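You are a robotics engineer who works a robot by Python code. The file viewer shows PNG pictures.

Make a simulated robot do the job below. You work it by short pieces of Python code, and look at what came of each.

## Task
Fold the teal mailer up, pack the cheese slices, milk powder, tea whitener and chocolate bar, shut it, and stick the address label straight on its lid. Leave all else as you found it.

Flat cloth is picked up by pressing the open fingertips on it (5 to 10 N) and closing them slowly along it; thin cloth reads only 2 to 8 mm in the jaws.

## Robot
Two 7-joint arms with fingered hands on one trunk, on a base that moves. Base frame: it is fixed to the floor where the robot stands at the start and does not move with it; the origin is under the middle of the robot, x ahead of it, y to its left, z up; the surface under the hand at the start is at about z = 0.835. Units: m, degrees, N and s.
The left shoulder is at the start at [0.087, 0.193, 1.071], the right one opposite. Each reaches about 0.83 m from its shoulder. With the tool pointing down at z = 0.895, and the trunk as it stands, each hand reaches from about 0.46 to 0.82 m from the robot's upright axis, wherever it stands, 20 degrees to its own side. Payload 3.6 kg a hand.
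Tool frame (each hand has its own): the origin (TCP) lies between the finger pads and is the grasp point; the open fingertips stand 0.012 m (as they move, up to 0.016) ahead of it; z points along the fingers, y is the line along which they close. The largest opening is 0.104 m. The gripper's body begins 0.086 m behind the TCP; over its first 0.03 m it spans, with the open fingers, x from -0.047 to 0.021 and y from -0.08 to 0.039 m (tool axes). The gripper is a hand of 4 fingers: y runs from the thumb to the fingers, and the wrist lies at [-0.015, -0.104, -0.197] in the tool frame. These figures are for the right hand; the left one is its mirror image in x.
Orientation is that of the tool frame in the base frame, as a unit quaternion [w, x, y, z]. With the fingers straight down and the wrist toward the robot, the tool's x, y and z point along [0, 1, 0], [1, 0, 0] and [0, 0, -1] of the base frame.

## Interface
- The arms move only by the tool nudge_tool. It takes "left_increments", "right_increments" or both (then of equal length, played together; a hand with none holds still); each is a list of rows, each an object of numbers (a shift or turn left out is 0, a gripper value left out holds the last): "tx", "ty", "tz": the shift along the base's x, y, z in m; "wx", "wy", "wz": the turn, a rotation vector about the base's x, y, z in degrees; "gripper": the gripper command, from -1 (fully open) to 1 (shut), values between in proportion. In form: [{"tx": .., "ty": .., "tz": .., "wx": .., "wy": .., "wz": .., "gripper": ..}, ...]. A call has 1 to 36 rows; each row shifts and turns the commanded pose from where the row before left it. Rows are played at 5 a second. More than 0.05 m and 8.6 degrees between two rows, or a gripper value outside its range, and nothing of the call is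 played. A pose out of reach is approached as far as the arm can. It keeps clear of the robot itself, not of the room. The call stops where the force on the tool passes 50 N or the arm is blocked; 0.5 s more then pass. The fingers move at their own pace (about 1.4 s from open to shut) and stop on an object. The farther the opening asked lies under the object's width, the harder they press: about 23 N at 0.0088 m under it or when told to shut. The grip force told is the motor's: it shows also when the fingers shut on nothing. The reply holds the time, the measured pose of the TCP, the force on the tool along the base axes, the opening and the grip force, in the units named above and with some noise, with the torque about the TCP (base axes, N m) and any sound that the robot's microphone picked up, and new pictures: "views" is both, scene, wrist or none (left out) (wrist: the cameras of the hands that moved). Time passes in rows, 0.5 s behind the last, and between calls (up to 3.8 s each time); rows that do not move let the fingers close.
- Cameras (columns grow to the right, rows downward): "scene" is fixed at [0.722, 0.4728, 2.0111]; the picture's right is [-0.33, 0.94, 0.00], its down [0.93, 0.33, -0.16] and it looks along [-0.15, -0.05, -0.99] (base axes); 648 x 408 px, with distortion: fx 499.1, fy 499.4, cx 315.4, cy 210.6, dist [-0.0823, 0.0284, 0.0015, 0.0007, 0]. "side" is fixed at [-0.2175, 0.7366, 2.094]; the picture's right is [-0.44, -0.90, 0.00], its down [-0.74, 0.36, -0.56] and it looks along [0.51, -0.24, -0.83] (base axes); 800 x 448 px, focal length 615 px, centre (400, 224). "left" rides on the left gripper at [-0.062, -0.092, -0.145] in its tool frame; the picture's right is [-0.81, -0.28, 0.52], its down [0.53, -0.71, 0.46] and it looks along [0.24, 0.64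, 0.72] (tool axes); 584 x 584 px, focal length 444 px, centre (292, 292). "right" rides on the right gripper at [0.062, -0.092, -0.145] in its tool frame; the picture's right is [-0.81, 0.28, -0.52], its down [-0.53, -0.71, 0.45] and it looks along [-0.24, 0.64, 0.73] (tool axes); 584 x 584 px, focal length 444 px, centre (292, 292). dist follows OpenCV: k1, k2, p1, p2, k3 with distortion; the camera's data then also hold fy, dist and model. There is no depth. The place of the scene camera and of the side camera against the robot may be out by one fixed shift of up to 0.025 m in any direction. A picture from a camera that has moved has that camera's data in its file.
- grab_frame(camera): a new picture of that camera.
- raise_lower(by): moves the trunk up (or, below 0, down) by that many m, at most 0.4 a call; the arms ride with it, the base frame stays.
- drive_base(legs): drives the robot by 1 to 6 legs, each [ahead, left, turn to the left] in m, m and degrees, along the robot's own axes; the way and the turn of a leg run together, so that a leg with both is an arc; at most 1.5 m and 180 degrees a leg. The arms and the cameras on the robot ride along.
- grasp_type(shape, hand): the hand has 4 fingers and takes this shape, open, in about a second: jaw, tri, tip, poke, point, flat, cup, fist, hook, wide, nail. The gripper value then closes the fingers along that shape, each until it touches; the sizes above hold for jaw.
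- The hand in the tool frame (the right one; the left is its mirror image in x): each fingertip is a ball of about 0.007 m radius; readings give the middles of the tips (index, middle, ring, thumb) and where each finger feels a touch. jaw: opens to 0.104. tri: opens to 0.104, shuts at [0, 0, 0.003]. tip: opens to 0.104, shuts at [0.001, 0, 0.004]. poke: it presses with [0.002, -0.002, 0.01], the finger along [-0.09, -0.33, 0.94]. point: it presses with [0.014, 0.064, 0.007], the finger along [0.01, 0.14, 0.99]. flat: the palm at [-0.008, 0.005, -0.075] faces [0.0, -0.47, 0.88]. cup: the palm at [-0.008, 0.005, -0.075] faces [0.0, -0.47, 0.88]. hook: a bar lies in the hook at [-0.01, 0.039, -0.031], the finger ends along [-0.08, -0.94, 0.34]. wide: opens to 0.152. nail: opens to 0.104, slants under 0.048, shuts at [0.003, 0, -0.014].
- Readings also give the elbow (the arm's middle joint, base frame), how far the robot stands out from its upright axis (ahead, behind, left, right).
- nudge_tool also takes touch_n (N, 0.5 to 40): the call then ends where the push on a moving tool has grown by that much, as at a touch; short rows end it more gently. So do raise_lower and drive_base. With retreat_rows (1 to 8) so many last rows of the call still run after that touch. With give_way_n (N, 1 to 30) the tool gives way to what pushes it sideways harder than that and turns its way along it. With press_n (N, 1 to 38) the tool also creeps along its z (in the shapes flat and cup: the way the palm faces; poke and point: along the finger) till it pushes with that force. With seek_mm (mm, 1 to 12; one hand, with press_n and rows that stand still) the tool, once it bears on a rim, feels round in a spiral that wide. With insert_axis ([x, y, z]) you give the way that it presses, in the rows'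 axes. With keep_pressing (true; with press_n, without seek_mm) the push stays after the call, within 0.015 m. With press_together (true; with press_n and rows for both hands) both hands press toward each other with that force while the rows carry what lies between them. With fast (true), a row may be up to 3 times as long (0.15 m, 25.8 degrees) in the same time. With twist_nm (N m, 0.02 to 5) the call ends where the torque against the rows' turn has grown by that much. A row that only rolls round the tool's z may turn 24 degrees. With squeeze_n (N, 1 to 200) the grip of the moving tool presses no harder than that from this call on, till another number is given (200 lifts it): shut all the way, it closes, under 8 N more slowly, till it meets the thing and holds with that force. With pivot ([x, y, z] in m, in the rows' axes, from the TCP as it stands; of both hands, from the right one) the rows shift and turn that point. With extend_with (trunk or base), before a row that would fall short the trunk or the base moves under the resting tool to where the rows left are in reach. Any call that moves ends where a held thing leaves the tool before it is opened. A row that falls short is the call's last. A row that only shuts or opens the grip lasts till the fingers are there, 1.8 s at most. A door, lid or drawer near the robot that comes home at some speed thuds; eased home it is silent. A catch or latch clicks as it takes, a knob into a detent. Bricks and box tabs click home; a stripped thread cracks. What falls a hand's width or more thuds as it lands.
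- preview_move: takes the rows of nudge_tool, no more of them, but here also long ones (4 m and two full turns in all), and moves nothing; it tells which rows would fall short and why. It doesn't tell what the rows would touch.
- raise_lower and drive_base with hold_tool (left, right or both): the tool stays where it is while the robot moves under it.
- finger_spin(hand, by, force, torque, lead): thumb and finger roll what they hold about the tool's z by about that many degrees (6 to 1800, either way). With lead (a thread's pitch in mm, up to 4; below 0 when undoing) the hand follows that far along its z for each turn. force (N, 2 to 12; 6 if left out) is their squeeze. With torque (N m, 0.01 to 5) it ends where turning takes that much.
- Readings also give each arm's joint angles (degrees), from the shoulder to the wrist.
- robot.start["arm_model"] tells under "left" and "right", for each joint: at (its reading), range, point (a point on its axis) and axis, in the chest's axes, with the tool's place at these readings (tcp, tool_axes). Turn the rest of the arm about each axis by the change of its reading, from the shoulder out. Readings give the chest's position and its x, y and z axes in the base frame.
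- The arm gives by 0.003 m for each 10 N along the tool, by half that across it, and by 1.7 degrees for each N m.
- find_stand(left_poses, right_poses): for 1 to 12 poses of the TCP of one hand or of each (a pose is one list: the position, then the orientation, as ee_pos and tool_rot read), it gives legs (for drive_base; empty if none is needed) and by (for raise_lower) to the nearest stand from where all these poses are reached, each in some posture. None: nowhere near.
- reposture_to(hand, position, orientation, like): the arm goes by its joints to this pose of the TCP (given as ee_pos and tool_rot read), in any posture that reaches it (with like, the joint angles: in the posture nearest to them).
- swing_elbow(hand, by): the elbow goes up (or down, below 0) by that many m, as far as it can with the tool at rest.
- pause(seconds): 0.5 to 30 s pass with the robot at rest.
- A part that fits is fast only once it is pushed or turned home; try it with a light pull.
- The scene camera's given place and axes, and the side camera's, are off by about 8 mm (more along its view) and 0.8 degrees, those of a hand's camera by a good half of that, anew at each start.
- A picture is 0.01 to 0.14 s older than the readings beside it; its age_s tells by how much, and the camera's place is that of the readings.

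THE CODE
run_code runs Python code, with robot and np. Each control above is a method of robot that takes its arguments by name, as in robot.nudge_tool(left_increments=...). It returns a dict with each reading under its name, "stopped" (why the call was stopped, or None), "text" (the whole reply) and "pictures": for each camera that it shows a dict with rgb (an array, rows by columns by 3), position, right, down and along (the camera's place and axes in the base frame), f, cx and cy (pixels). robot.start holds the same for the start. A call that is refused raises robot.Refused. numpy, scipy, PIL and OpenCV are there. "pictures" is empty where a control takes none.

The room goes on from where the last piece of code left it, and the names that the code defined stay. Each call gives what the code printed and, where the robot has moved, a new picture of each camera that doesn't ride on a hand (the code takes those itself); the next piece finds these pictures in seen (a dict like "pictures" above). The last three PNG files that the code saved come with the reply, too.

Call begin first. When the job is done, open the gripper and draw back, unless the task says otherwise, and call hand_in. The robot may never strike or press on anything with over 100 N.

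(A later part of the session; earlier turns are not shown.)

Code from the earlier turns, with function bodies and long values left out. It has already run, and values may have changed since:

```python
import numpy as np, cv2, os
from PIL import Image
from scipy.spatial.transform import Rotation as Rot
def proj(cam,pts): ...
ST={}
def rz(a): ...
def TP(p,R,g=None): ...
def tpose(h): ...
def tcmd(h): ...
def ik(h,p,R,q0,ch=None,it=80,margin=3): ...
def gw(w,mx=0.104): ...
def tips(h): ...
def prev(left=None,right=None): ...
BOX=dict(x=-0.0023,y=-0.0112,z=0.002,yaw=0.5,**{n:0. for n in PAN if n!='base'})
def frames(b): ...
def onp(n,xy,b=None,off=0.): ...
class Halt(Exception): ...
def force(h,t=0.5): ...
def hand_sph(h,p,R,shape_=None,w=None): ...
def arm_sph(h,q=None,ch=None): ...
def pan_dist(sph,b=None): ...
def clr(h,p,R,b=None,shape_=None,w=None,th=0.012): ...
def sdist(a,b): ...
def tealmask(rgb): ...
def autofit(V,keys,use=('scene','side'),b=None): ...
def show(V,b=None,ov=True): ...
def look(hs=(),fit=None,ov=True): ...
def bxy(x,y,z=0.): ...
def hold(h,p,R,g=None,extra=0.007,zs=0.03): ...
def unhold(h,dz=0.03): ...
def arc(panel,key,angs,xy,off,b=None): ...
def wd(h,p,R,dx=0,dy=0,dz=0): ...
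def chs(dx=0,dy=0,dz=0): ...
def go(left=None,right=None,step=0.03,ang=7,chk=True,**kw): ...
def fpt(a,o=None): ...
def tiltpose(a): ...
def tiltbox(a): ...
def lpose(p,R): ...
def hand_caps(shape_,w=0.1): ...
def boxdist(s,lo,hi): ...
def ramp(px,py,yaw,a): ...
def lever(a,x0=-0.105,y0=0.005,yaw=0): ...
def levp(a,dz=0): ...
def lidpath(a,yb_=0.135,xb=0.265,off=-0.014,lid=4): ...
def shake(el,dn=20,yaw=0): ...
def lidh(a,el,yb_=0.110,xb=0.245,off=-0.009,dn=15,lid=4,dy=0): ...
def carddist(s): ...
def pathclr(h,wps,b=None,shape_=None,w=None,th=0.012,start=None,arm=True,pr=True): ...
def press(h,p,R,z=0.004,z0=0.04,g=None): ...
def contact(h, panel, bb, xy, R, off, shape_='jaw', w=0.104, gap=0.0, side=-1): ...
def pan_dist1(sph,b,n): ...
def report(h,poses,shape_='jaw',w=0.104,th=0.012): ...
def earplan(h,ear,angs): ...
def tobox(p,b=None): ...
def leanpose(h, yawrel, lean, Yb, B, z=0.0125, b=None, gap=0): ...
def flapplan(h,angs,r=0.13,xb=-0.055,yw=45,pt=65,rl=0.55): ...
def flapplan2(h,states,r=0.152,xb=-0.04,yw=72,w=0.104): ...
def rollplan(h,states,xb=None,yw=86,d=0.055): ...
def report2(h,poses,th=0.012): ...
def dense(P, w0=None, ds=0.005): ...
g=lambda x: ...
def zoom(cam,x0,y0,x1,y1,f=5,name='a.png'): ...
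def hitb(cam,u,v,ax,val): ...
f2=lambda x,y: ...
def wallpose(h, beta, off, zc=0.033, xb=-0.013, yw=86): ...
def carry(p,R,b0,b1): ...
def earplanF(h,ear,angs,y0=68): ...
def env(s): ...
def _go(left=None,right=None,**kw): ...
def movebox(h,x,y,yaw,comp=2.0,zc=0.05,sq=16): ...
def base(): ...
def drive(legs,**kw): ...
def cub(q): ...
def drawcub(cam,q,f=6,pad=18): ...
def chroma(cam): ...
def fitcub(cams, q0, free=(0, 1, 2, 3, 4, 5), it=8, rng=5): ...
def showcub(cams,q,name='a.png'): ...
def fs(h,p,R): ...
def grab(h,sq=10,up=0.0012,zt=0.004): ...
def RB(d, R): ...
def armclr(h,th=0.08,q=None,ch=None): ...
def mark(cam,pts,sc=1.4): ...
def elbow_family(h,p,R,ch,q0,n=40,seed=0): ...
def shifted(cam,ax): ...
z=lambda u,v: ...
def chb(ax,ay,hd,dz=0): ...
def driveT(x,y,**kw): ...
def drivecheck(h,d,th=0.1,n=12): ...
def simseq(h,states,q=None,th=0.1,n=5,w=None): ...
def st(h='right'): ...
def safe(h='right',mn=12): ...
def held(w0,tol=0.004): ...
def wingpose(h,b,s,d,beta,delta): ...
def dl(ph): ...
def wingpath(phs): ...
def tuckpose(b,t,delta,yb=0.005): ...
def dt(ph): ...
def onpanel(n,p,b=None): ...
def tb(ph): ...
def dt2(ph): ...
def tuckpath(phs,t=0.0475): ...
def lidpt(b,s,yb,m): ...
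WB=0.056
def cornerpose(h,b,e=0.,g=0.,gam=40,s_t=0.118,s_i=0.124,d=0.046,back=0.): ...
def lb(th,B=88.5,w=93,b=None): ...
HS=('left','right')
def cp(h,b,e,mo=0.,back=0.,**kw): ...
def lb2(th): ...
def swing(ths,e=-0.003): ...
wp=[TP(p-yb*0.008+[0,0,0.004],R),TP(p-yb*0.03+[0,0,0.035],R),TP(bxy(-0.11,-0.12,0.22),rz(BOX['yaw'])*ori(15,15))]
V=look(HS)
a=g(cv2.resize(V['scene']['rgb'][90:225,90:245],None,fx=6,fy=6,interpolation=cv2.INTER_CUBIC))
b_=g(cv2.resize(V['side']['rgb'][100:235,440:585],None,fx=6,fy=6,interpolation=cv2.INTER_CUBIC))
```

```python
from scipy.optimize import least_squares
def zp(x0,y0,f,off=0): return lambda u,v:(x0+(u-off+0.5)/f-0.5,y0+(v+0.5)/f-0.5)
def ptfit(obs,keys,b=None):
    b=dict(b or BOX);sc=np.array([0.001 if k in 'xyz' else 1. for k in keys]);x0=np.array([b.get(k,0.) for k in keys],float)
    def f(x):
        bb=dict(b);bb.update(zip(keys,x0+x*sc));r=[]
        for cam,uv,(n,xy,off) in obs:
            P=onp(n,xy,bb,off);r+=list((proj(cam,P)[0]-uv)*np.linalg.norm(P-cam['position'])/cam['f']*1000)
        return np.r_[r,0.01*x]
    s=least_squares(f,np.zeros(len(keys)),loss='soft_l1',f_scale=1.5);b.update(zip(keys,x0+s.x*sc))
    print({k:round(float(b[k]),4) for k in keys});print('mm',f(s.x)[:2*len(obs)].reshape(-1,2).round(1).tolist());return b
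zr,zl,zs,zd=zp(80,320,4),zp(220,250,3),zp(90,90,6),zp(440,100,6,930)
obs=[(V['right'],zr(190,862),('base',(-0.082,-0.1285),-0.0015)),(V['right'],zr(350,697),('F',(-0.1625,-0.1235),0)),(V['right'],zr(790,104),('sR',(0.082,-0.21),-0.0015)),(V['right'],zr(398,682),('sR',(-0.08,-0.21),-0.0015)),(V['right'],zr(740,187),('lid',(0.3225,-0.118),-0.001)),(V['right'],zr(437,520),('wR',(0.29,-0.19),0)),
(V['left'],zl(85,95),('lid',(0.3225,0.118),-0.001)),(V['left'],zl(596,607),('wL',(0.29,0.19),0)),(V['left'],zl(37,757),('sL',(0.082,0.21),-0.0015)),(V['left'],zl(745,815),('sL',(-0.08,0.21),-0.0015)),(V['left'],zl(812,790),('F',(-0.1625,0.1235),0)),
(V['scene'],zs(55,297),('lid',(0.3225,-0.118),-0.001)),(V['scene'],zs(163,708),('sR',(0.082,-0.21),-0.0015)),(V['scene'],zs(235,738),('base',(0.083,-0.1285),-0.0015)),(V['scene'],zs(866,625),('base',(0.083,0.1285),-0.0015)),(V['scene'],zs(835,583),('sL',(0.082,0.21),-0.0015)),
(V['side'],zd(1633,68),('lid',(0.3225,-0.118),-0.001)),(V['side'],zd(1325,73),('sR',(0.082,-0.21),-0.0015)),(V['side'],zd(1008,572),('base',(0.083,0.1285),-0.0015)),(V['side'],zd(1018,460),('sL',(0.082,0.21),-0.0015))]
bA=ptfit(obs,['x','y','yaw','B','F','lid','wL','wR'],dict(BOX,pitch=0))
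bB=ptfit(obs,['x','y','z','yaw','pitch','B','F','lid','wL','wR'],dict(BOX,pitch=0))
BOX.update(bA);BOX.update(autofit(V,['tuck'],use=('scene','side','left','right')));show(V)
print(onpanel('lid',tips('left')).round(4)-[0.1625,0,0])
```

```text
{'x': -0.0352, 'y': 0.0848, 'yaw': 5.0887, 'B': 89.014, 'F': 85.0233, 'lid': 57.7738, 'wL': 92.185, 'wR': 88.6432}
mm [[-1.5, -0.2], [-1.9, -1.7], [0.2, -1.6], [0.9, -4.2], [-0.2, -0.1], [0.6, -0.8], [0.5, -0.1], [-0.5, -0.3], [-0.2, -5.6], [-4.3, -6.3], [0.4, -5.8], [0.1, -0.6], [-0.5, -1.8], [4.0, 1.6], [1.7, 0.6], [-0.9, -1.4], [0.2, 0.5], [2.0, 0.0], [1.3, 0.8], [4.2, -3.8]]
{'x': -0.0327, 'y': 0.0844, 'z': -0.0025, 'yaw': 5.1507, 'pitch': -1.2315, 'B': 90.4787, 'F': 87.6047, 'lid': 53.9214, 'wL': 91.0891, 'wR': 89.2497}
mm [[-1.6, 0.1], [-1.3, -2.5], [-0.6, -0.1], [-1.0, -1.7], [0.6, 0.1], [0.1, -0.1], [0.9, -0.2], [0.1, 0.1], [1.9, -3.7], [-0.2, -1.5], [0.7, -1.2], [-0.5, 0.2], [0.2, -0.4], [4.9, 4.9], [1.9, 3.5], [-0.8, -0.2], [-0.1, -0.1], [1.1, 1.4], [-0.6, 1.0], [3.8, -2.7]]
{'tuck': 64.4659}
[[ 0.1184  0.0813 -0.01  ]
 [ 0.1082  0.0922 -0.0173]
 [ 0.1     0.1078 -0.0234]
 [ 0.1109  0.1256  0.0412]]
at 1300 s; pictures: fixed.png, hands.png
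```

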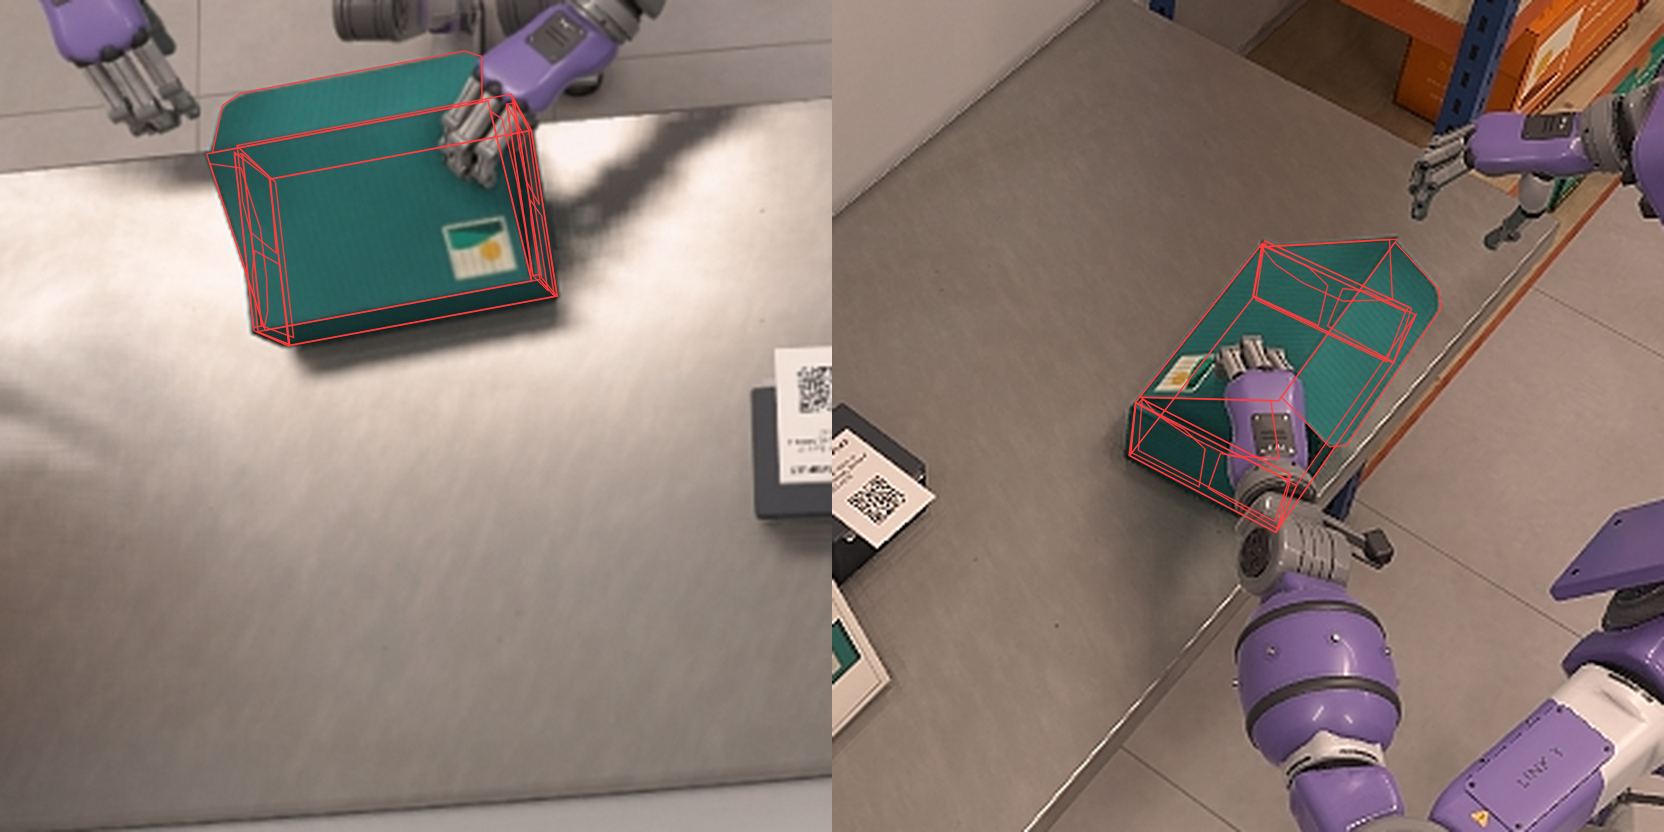

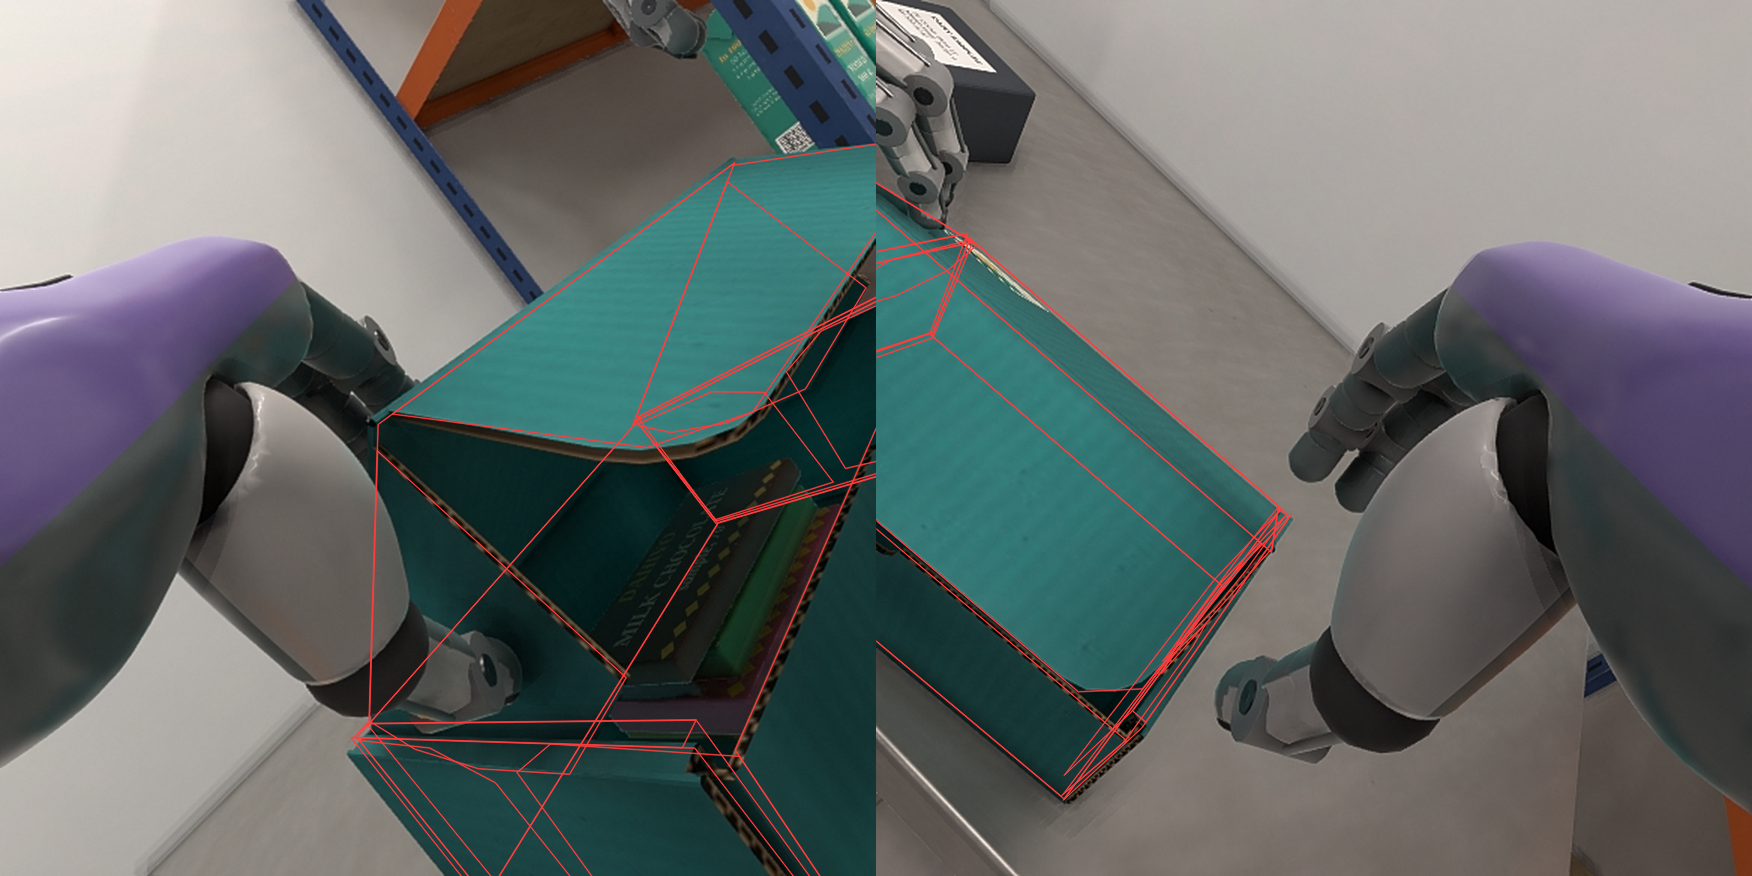

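```python
BOX.update(bB);BOX.update(autofit(V,['tuck'],use=('scene','side','left','right')))
BC=dict(BOX);TH0=BC['lid'];print(BC['lid'],BC['B'])
WT=0.06
def tkpose(b,t=0.054,yb=0.02,gt=0.,gf=0.,w=WT):
    Pt=onp('tuck',(0.3225+t,yb),b,off=-(0.0092+gt));D=w+0.0155
    Rl=frames(b)['lid'][0];sh=Rl[:,0];P0=onp('lid',(0.1625,yb),b,off=-(0.0088+gf));v=Pt-P0;a=v@sh;h2=v@v-a*a
    Pf=P0+sh*(a-np.sqrt(D*D-h2));y=(Pf-Pt)/D;x=Rl[:,1];R=Rot.from_matrix(np.stack([x,y,np.cross(x,y)],1))
    return Pt-R.apply([0,-w/2-0.008,0.0035]),R,(Pf-P0)@sh
q=ST['right_joint angles'];so=np.vstack([hand_sph('left',*tpose('left')),arm_sph('left')])
for dl_,ph in[(0,66),(0,85),(1,100),(2,110),(11,110)]:
    bb=dict(BC,lid=TH0+dl_,tuck=ph);p,R,s_=tkpose(bb);q,e=ik('right',p,R,q);s=hand_sph('right',p,R,'jaw',WT)
    print(dl_,ph,round(s_,3),'tip',tobox(onp('tuck',(0.3975,0),bb),bb).round(3),round(e,4),q.round(0),wd('right',p,R)[0],clr('right',p,R,bb,'jaw',WT,0.02),'other',round(sdist(s,so)*1000))
print('rim',tobox(onp('F',(-0.1625,0))).round(4))
def stoppose(w,gam,gap=0.002,z=0.062):
    global WB
    w0=WB;WB=w;bv=dict(BC,B=90,lid=0,pitch=0,z=0.002)
    out=cornerpose('left',bv,0.016,gap,gam,s_t=z-0.083-0.012,s_i=z-0.083,d=0.04);WB=w0;return out
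for w_,gam in[(0.07,50),(0.085,50),(0.085,40),(0.1,40)]:
    p,R=stoppose(w_,gam);q,e=ik('left',p,R,ST['left_joint angles']);s=hand_sph('left',p,R,'jaw',w_)
    print(w_,gam,tobox(p+R.apply([-0.006,w_/2+0.007,0.004]),dict(BC,pitch=0,z=0)).round(3),round(e,4),q.round(0),wd('left',p,R),{k:(round(v[0]*1000),v[1]) for k,v in pan_dist(s,dict(BC,pitch=0)).items() if v[0]<0.015},{k:round(v*1000) for k,v in env(s).items() if v<0.08})
```

```text
{'tuck': 65.1041}
53.92139601578599 90.47873651627961
0 66 0.138 tip [-0.114 -0.     0.136] 0.0002 [144.  16. -89. 121.  62. -92.  97.] 0.346 {'lid': 0, 'tuck': 1} other 40
0 85 0.13 tip [-0.098  0.     0.117] 0.0 [144.  15. -94. 126.  50. -93. 104.] 0.325 {'lid': 0, 'tuck': 1} other 39
1 100 0.119 tip [-0.082  0.     0.104] 0.0 [143.  14. -97. 127.  44. -93. 107.] 0.322 {'lid': 0, 'tuck': 0} other 38
2 110 0.108 tip [-0.07  -0.     0.097] 0.0 [142.  14. -98. 125.  43. -92. 106.] 0.328 {'lid': 0, 'tuck': 0} other 38
11 110 0.108 tip [-0.071 -0.     0.073] 0.0 [ 143.   10. -107.  130.   31.  -97.  117.] 0.305 {'F': 8, 'lid': 0, 'tuck': 0} other 38
rim [-0.0849  0.      0.0809]
0.07 50 [0.092 0.075 0.062] 0.0001 [ 93.  42. -40.  66. 110. -81. -17.] (0.536, array([0.04, 0.38, 0.19])) {'B': (3, 37), 'lid': (10, 36), 'eBL': (8, 81), 'sL': (6, 81), 'iL': (13, 81)} {'disp': 73}
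0.085 50 [0.092 0.057 0.062] 0.0001 [100.  39. -48.  57. 114. -86. -24.] (0.555, array([0.06, 0.37, 0.19])) {'B': (3, 38), 'lid': (10, 37), 'eBL': (8, 83), 'sL': (6, 83), 'iL': (13, 83)} {'disp': 73}
0.085 40 [0.092 0.057 0.062] 0.0 [103.  34. -50.  43. 120. -93. -27.] (0.58, array([0.09, 0.38, 0.16])) {'B': (3, 38), 'lid': (11, 38), 'eBL': (8, 83), 'sL': (6, 83), 'iL': (13, 83)} {'disp': 43}
0.1 40 [0.092 0.04  0.062] 0.0 [108.  29. -57.  32. 123. -97. -33.] (0.593, array([0.1 , 0.37, 0.16])) {'B': (3, 38), 'lid': (11, 38), 'eBL': (8, 84), 'sL': (6, 84), 'tL': (10, 74), 'iL': (13, 84)} {'disp': 48}
at 1300 s; pictures: none, as the robot has not moved
```

```python
p,R,_=tkpose(BC,gt=0.002,gf=-0.001)
wp=[TP(p+[-0.008,-0.04,0.04],R,gw(WT)),TP(p+[-0.004,0,0.018],R),TP(p,R)]
pathclr('right',wp,th=0.03,w=WT);prev(right=wp)
go(right=wp[:2],step=0.02,quiet=True)
go(right=wp[2],step=0.004,still=2)
print(onpanel('lid',tips('right')).round(4)-[0.1625,0,0]);print(onpanel('tuck',tips('right')[3]).round(4)-[0.3225,0,0])
V=look(HS)
```

```text
right [{'lid': 27, 'tuck': 27}, {'lid': 11, 'tuck': 13}, {'lid': -1, 'tuck': 3}]
every row is in reach
t=1303.7 stopped=None
  right T=[-0.1034  0.0971  0.1629] F=[0.4 0.5 2. ] w=0.0590 gf=0.0
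  # left_touch: [-, -, -, [-0.0042, -0.0306, 0.0059]]
  # right_touch: [[0.0066, 0.0331, 0.0079], [-0.0137, 0.0349, 0.0114], -, -]
[[ 0.1402  0.0242 -0.0072]
 [ 0.1395  0.0087 -0.0086]
 [ 0.1419 -0.0081 -0.0108]
 [ 0.1937  0.0189  0.0427]]
[ 0.0529  0.0189 -0.0125]
at 1304 s; pictures: scene, side, fixed.png, hands.png
```

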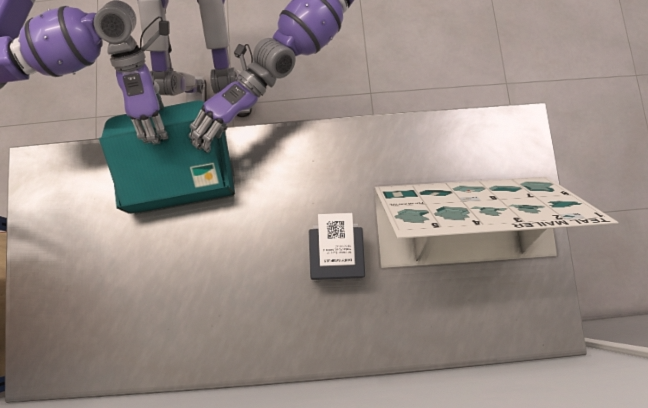

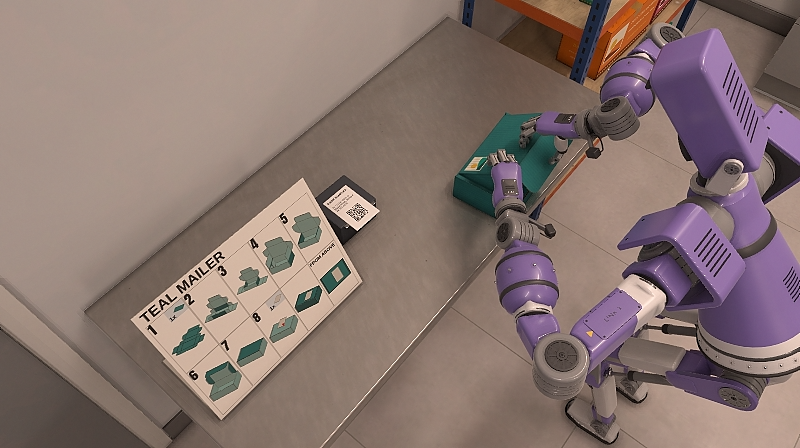

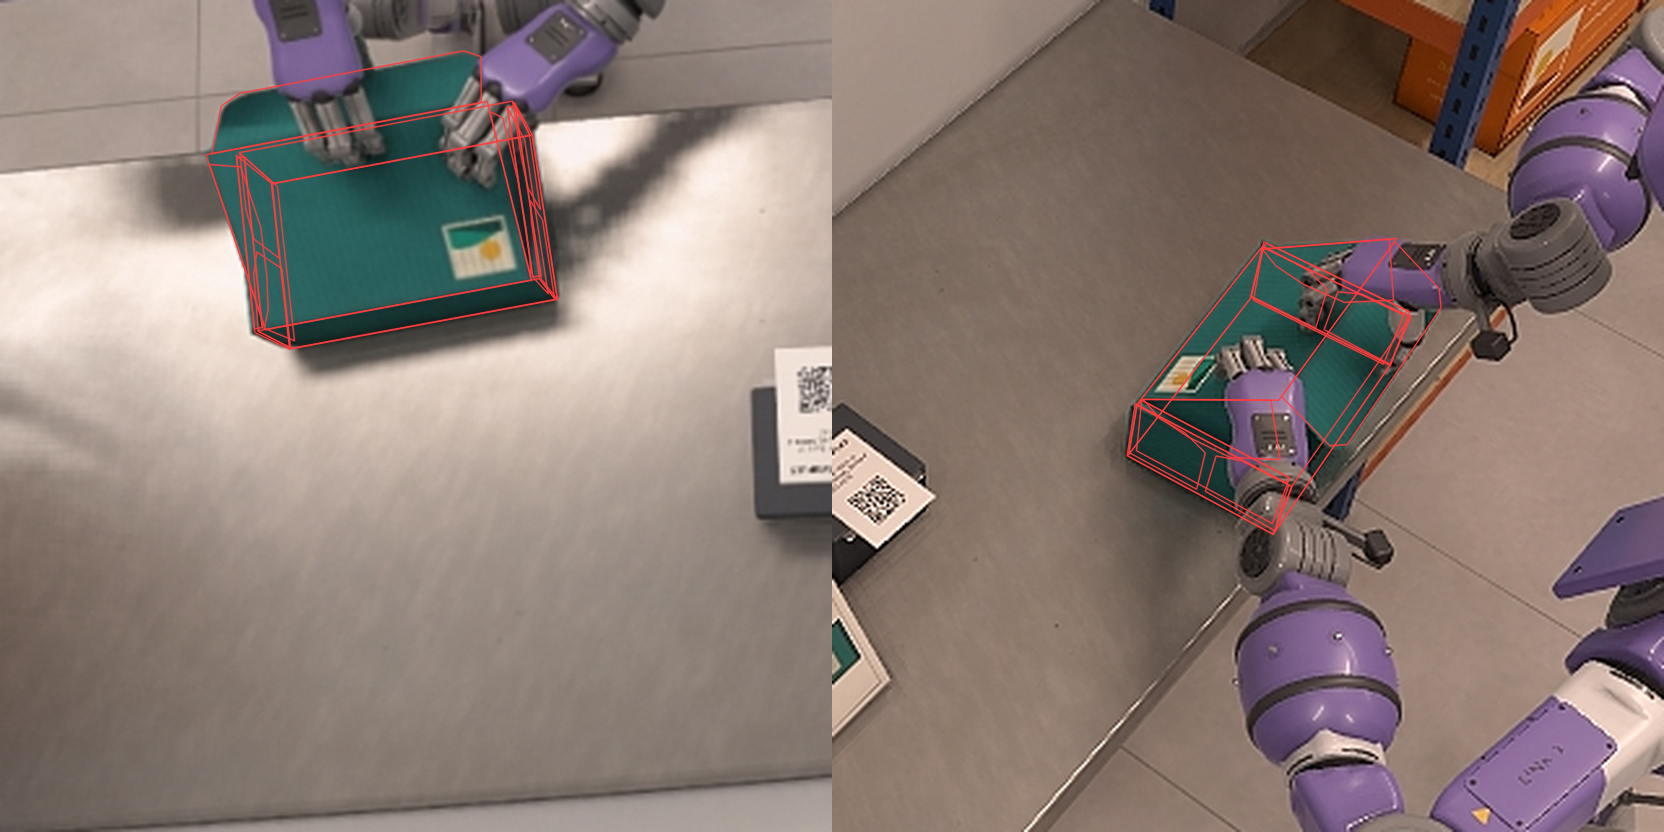

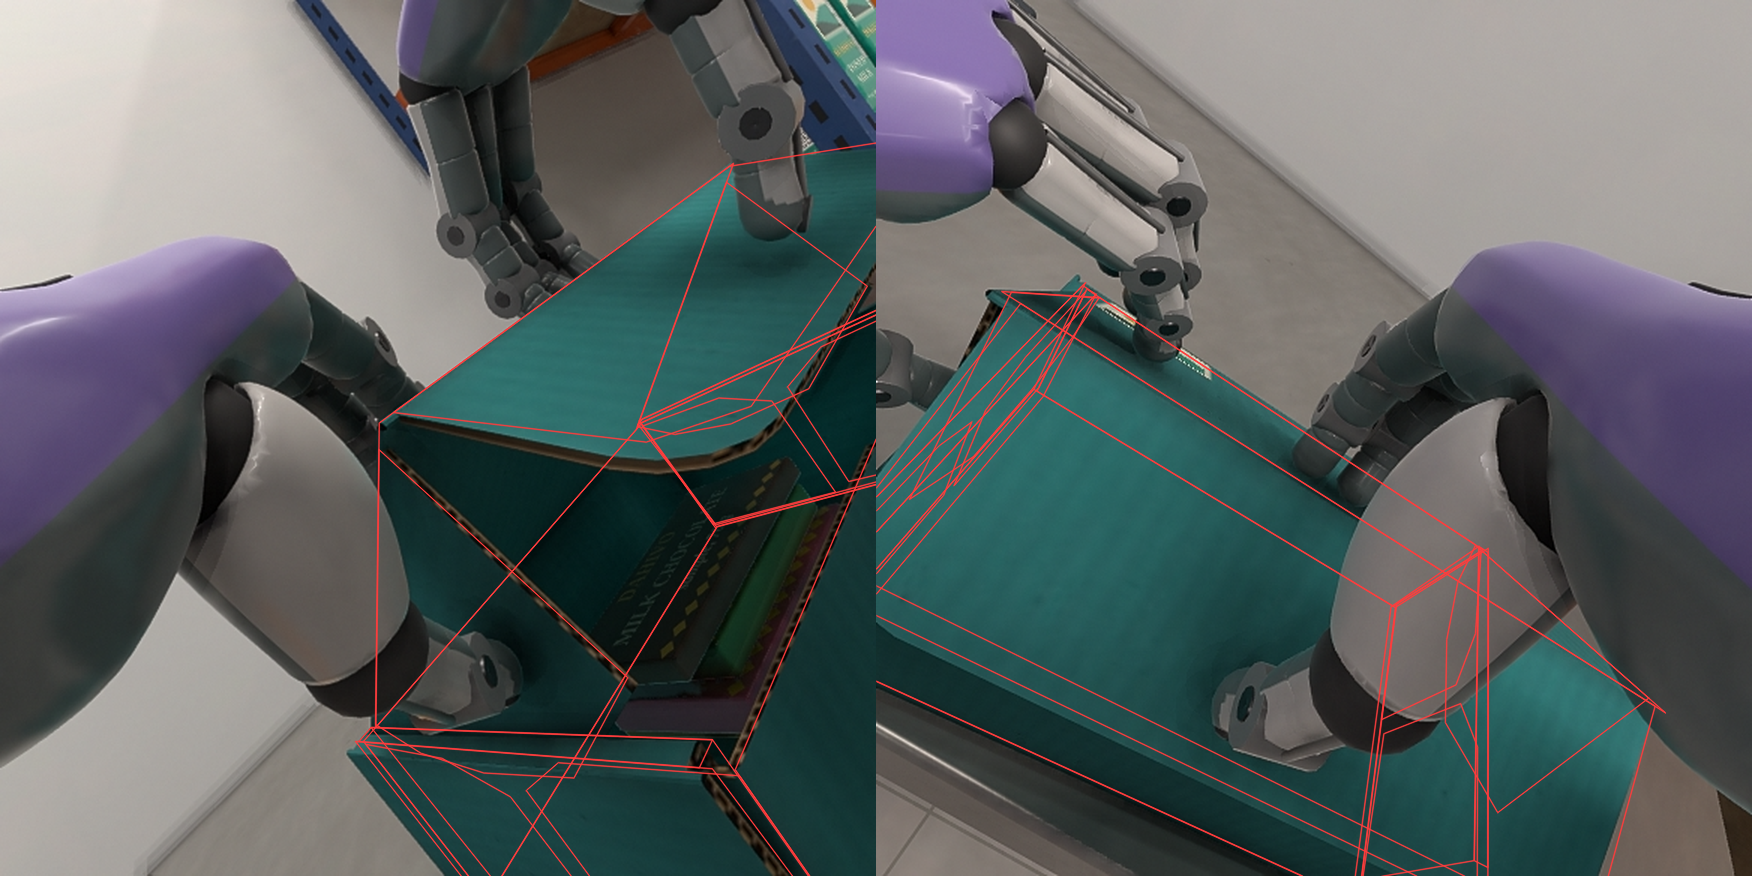

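```python
xb=rz(BOX['yaw']).apply([1,0,0]);yb=rz(BOX['yaw']).apply([0,1,0])
p0,R0=tcmd('left');ps,Rs=stoppose(0.085,52)
Rm=Rot.from_rotvec((Rs*R0.inv()).as_rotvec()*0.5)*R0
wp=[TP(p0+yb*0.012+[0,0,0.004],R0),TP(p0+yb*0.05+[0,0,0.02],R0),TP(ps+yb*0.07-xb*0.03+[0,0,0.075],Rm,gw(0.085)),TP(ps+yb*0.012+xb*0.01+[0,0,0.04],Rs),TP(ps+yb*0.003+xb*0.008,Rs)]
pathclr('left',wp,th=0.03,w=0.085);prev(left=wp)
try: go(left=wp[0],step=0.004,quiet=True)
except Halt:
    if 'held thing left' not in (ST['stopped'] or ''): raise
go(left=wp[1:4],step=0.015,ang=6,quiet=True)
go(left=wp[4],step=0.008,quiet=True)
r=go(left=TP(ps+yb*0.003-xb*0.004,Rs),step=0.002,touch_n=0.8,still=1)
print(tobox(tips('left'),dict(BC,pitch=0,z=0)).round(4),force('right'))
V=look(HS)
```

```text
left [{'lid': 17, 'tuck': 28, 'eFL': 21, 'sL': 17, 'tL': 17, 'iL': 21, 'wL': 14}, {'lid': 22, 'wL': 28}, {}, {'B': 24, 'lid': 24, 'eBL': 23, 'sL': 19, 'tL': 19, 'iL': 26, 'wL': 27}, {'B': 12, 'lid': 14, 'eBL': 11, 'sL': 9, 'tL': 16, 'iL': 16, 'wL': 21}]
every row is in reach
t=1312.9 stopped=None
  left T=[0.0251 0.1955 0.0549] F=[-0.4 -0.4 -0.4] w=0.0823 gf=0.0
  # right_touch: [-, [-0.0134, 0.0339, 0.01], -, -]
[[0.0888 0.0608 0.0596]
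 [0.101  0.0672 0.0486]
 [0.1146 0.0754 0.042 ]
 [0.0392 0.1455 0.0477]] [0.48075862 0.41577777 0.35      ]
at 1313 s; pictures: scene, side, fixed.png, hands.png
```

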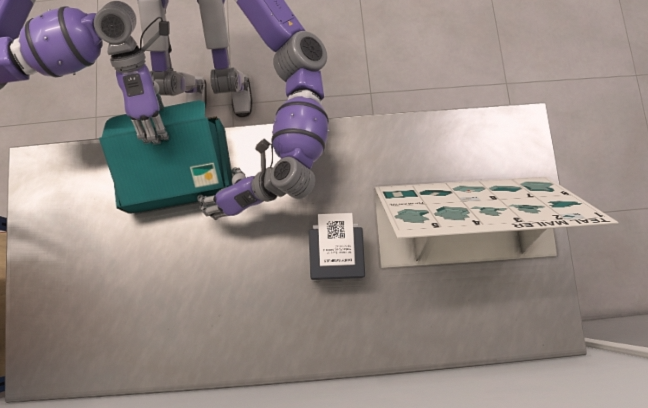

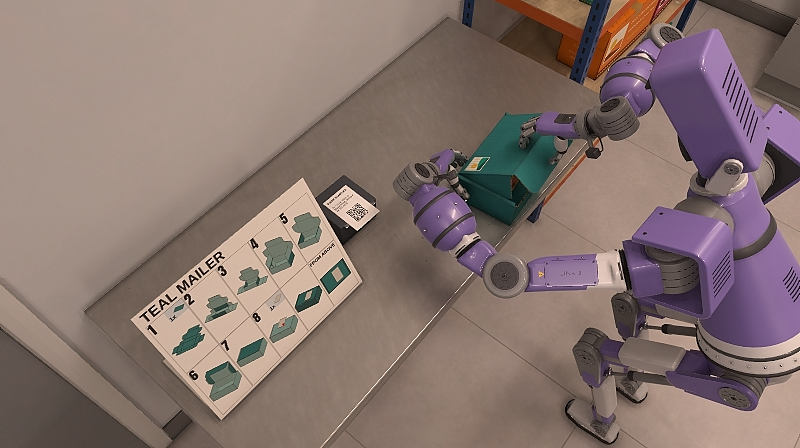

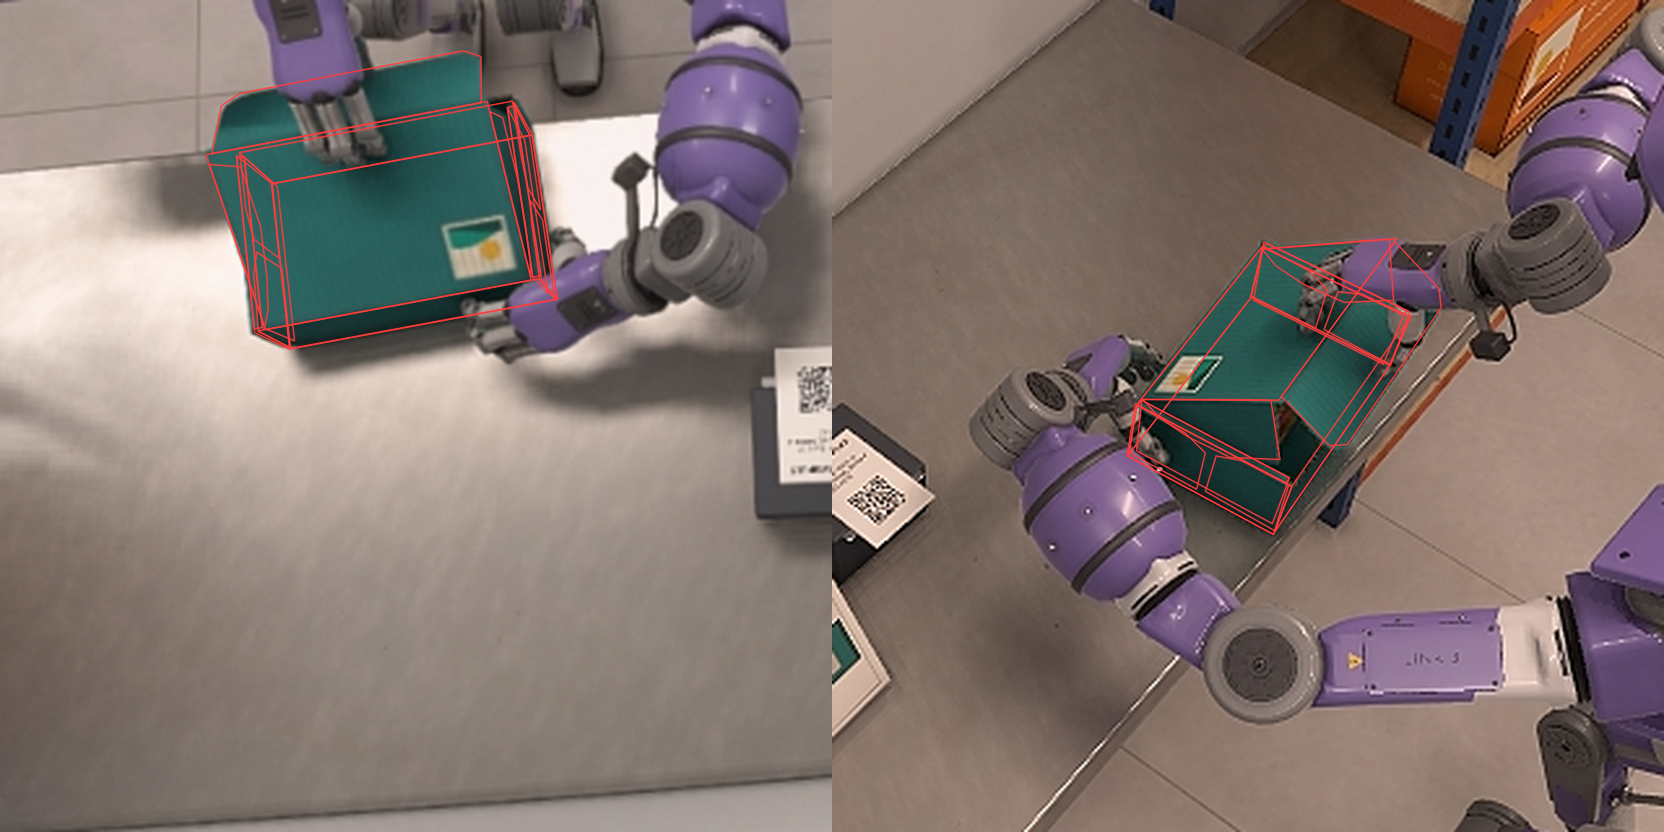

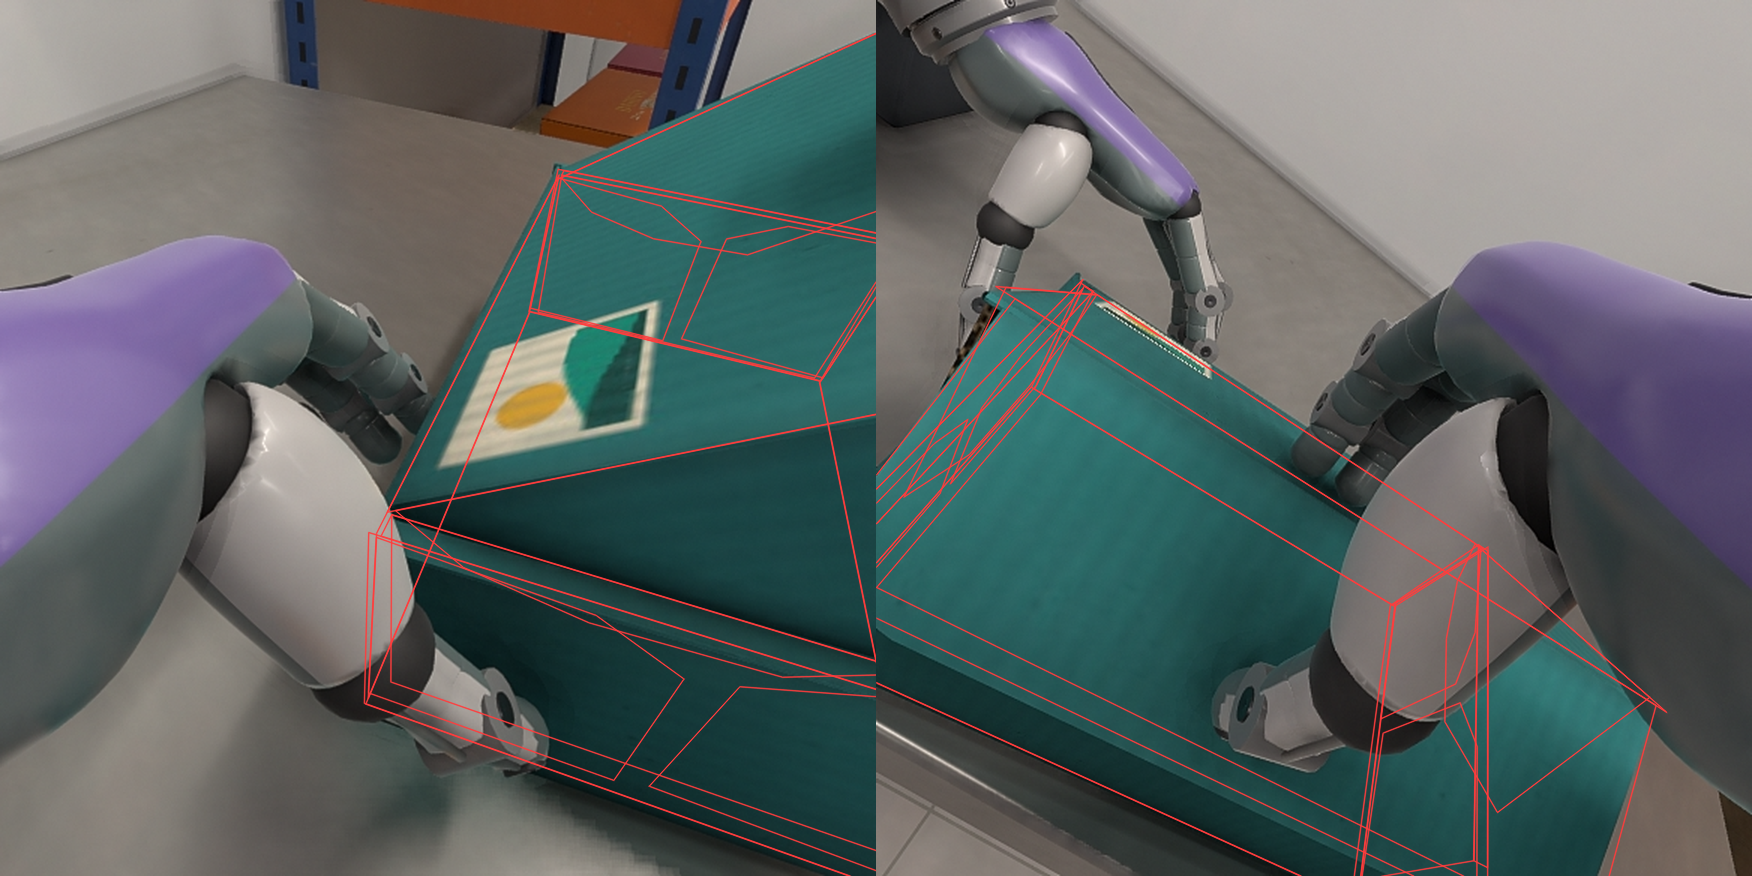

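```python
def tkb(dl_,ph,dx=0.): 
    b=dict(BC,lid=TH0+dl_,tuck=ph);b['x']+=dx*xb[0];b['y']+=dx*xb[1];return b
seq=[(0.5,70,0),(0.5,75,0),(0.5,80,0.001),(0.5,85,0.002),(0.7,90,0.003),(1,95,0.004),(1,100,0.004),(1.5,105,0.004)]
wp=[TP(*tkpose(tkb(*a),gf=-0.001)[:2]) for a in seq]
go(right=wp,step=0.003,ang=4,still=3)
print(force('left'),ST['left_touch'])
BOX.update(tkb(1.5,102,0.004))
V=look(HS)
print(onpanel('lid',tips('right')).round(4)-[0.1625,0,0]);print(onpanel('tuck',tips('right')[3]).round(4)-[0.3225,0,0])
```

```text
t=1317.3 stopped=None
  right T=[-0.0787  0.099   0.1369] F=[-2.6 -0.2  1.7] w=0.0605 gf=0.1
  # left_touch: [[-0.01, 0.0461, 0.0066], -, -, -]
  # right_touch: [-, -, -, [-0.0001, -0.0343, 0.0071]]
[0.47897528 0.31730534 0.64      ] [[-0.0102, 0.0459, 0.0069], None, None, None]
[[ 0.1126  0.0242 -0.0063]
 [ 0.1133  0.0082 -0.0064]
 [ 0.1164 -0.0086 -0.0094]
 [ 0.157   0.0187  0.0546]]
[ 0.054   0.0187 -0.0084]
at 1318 s; pictures: scene, side, fixed.png, hands.png
```

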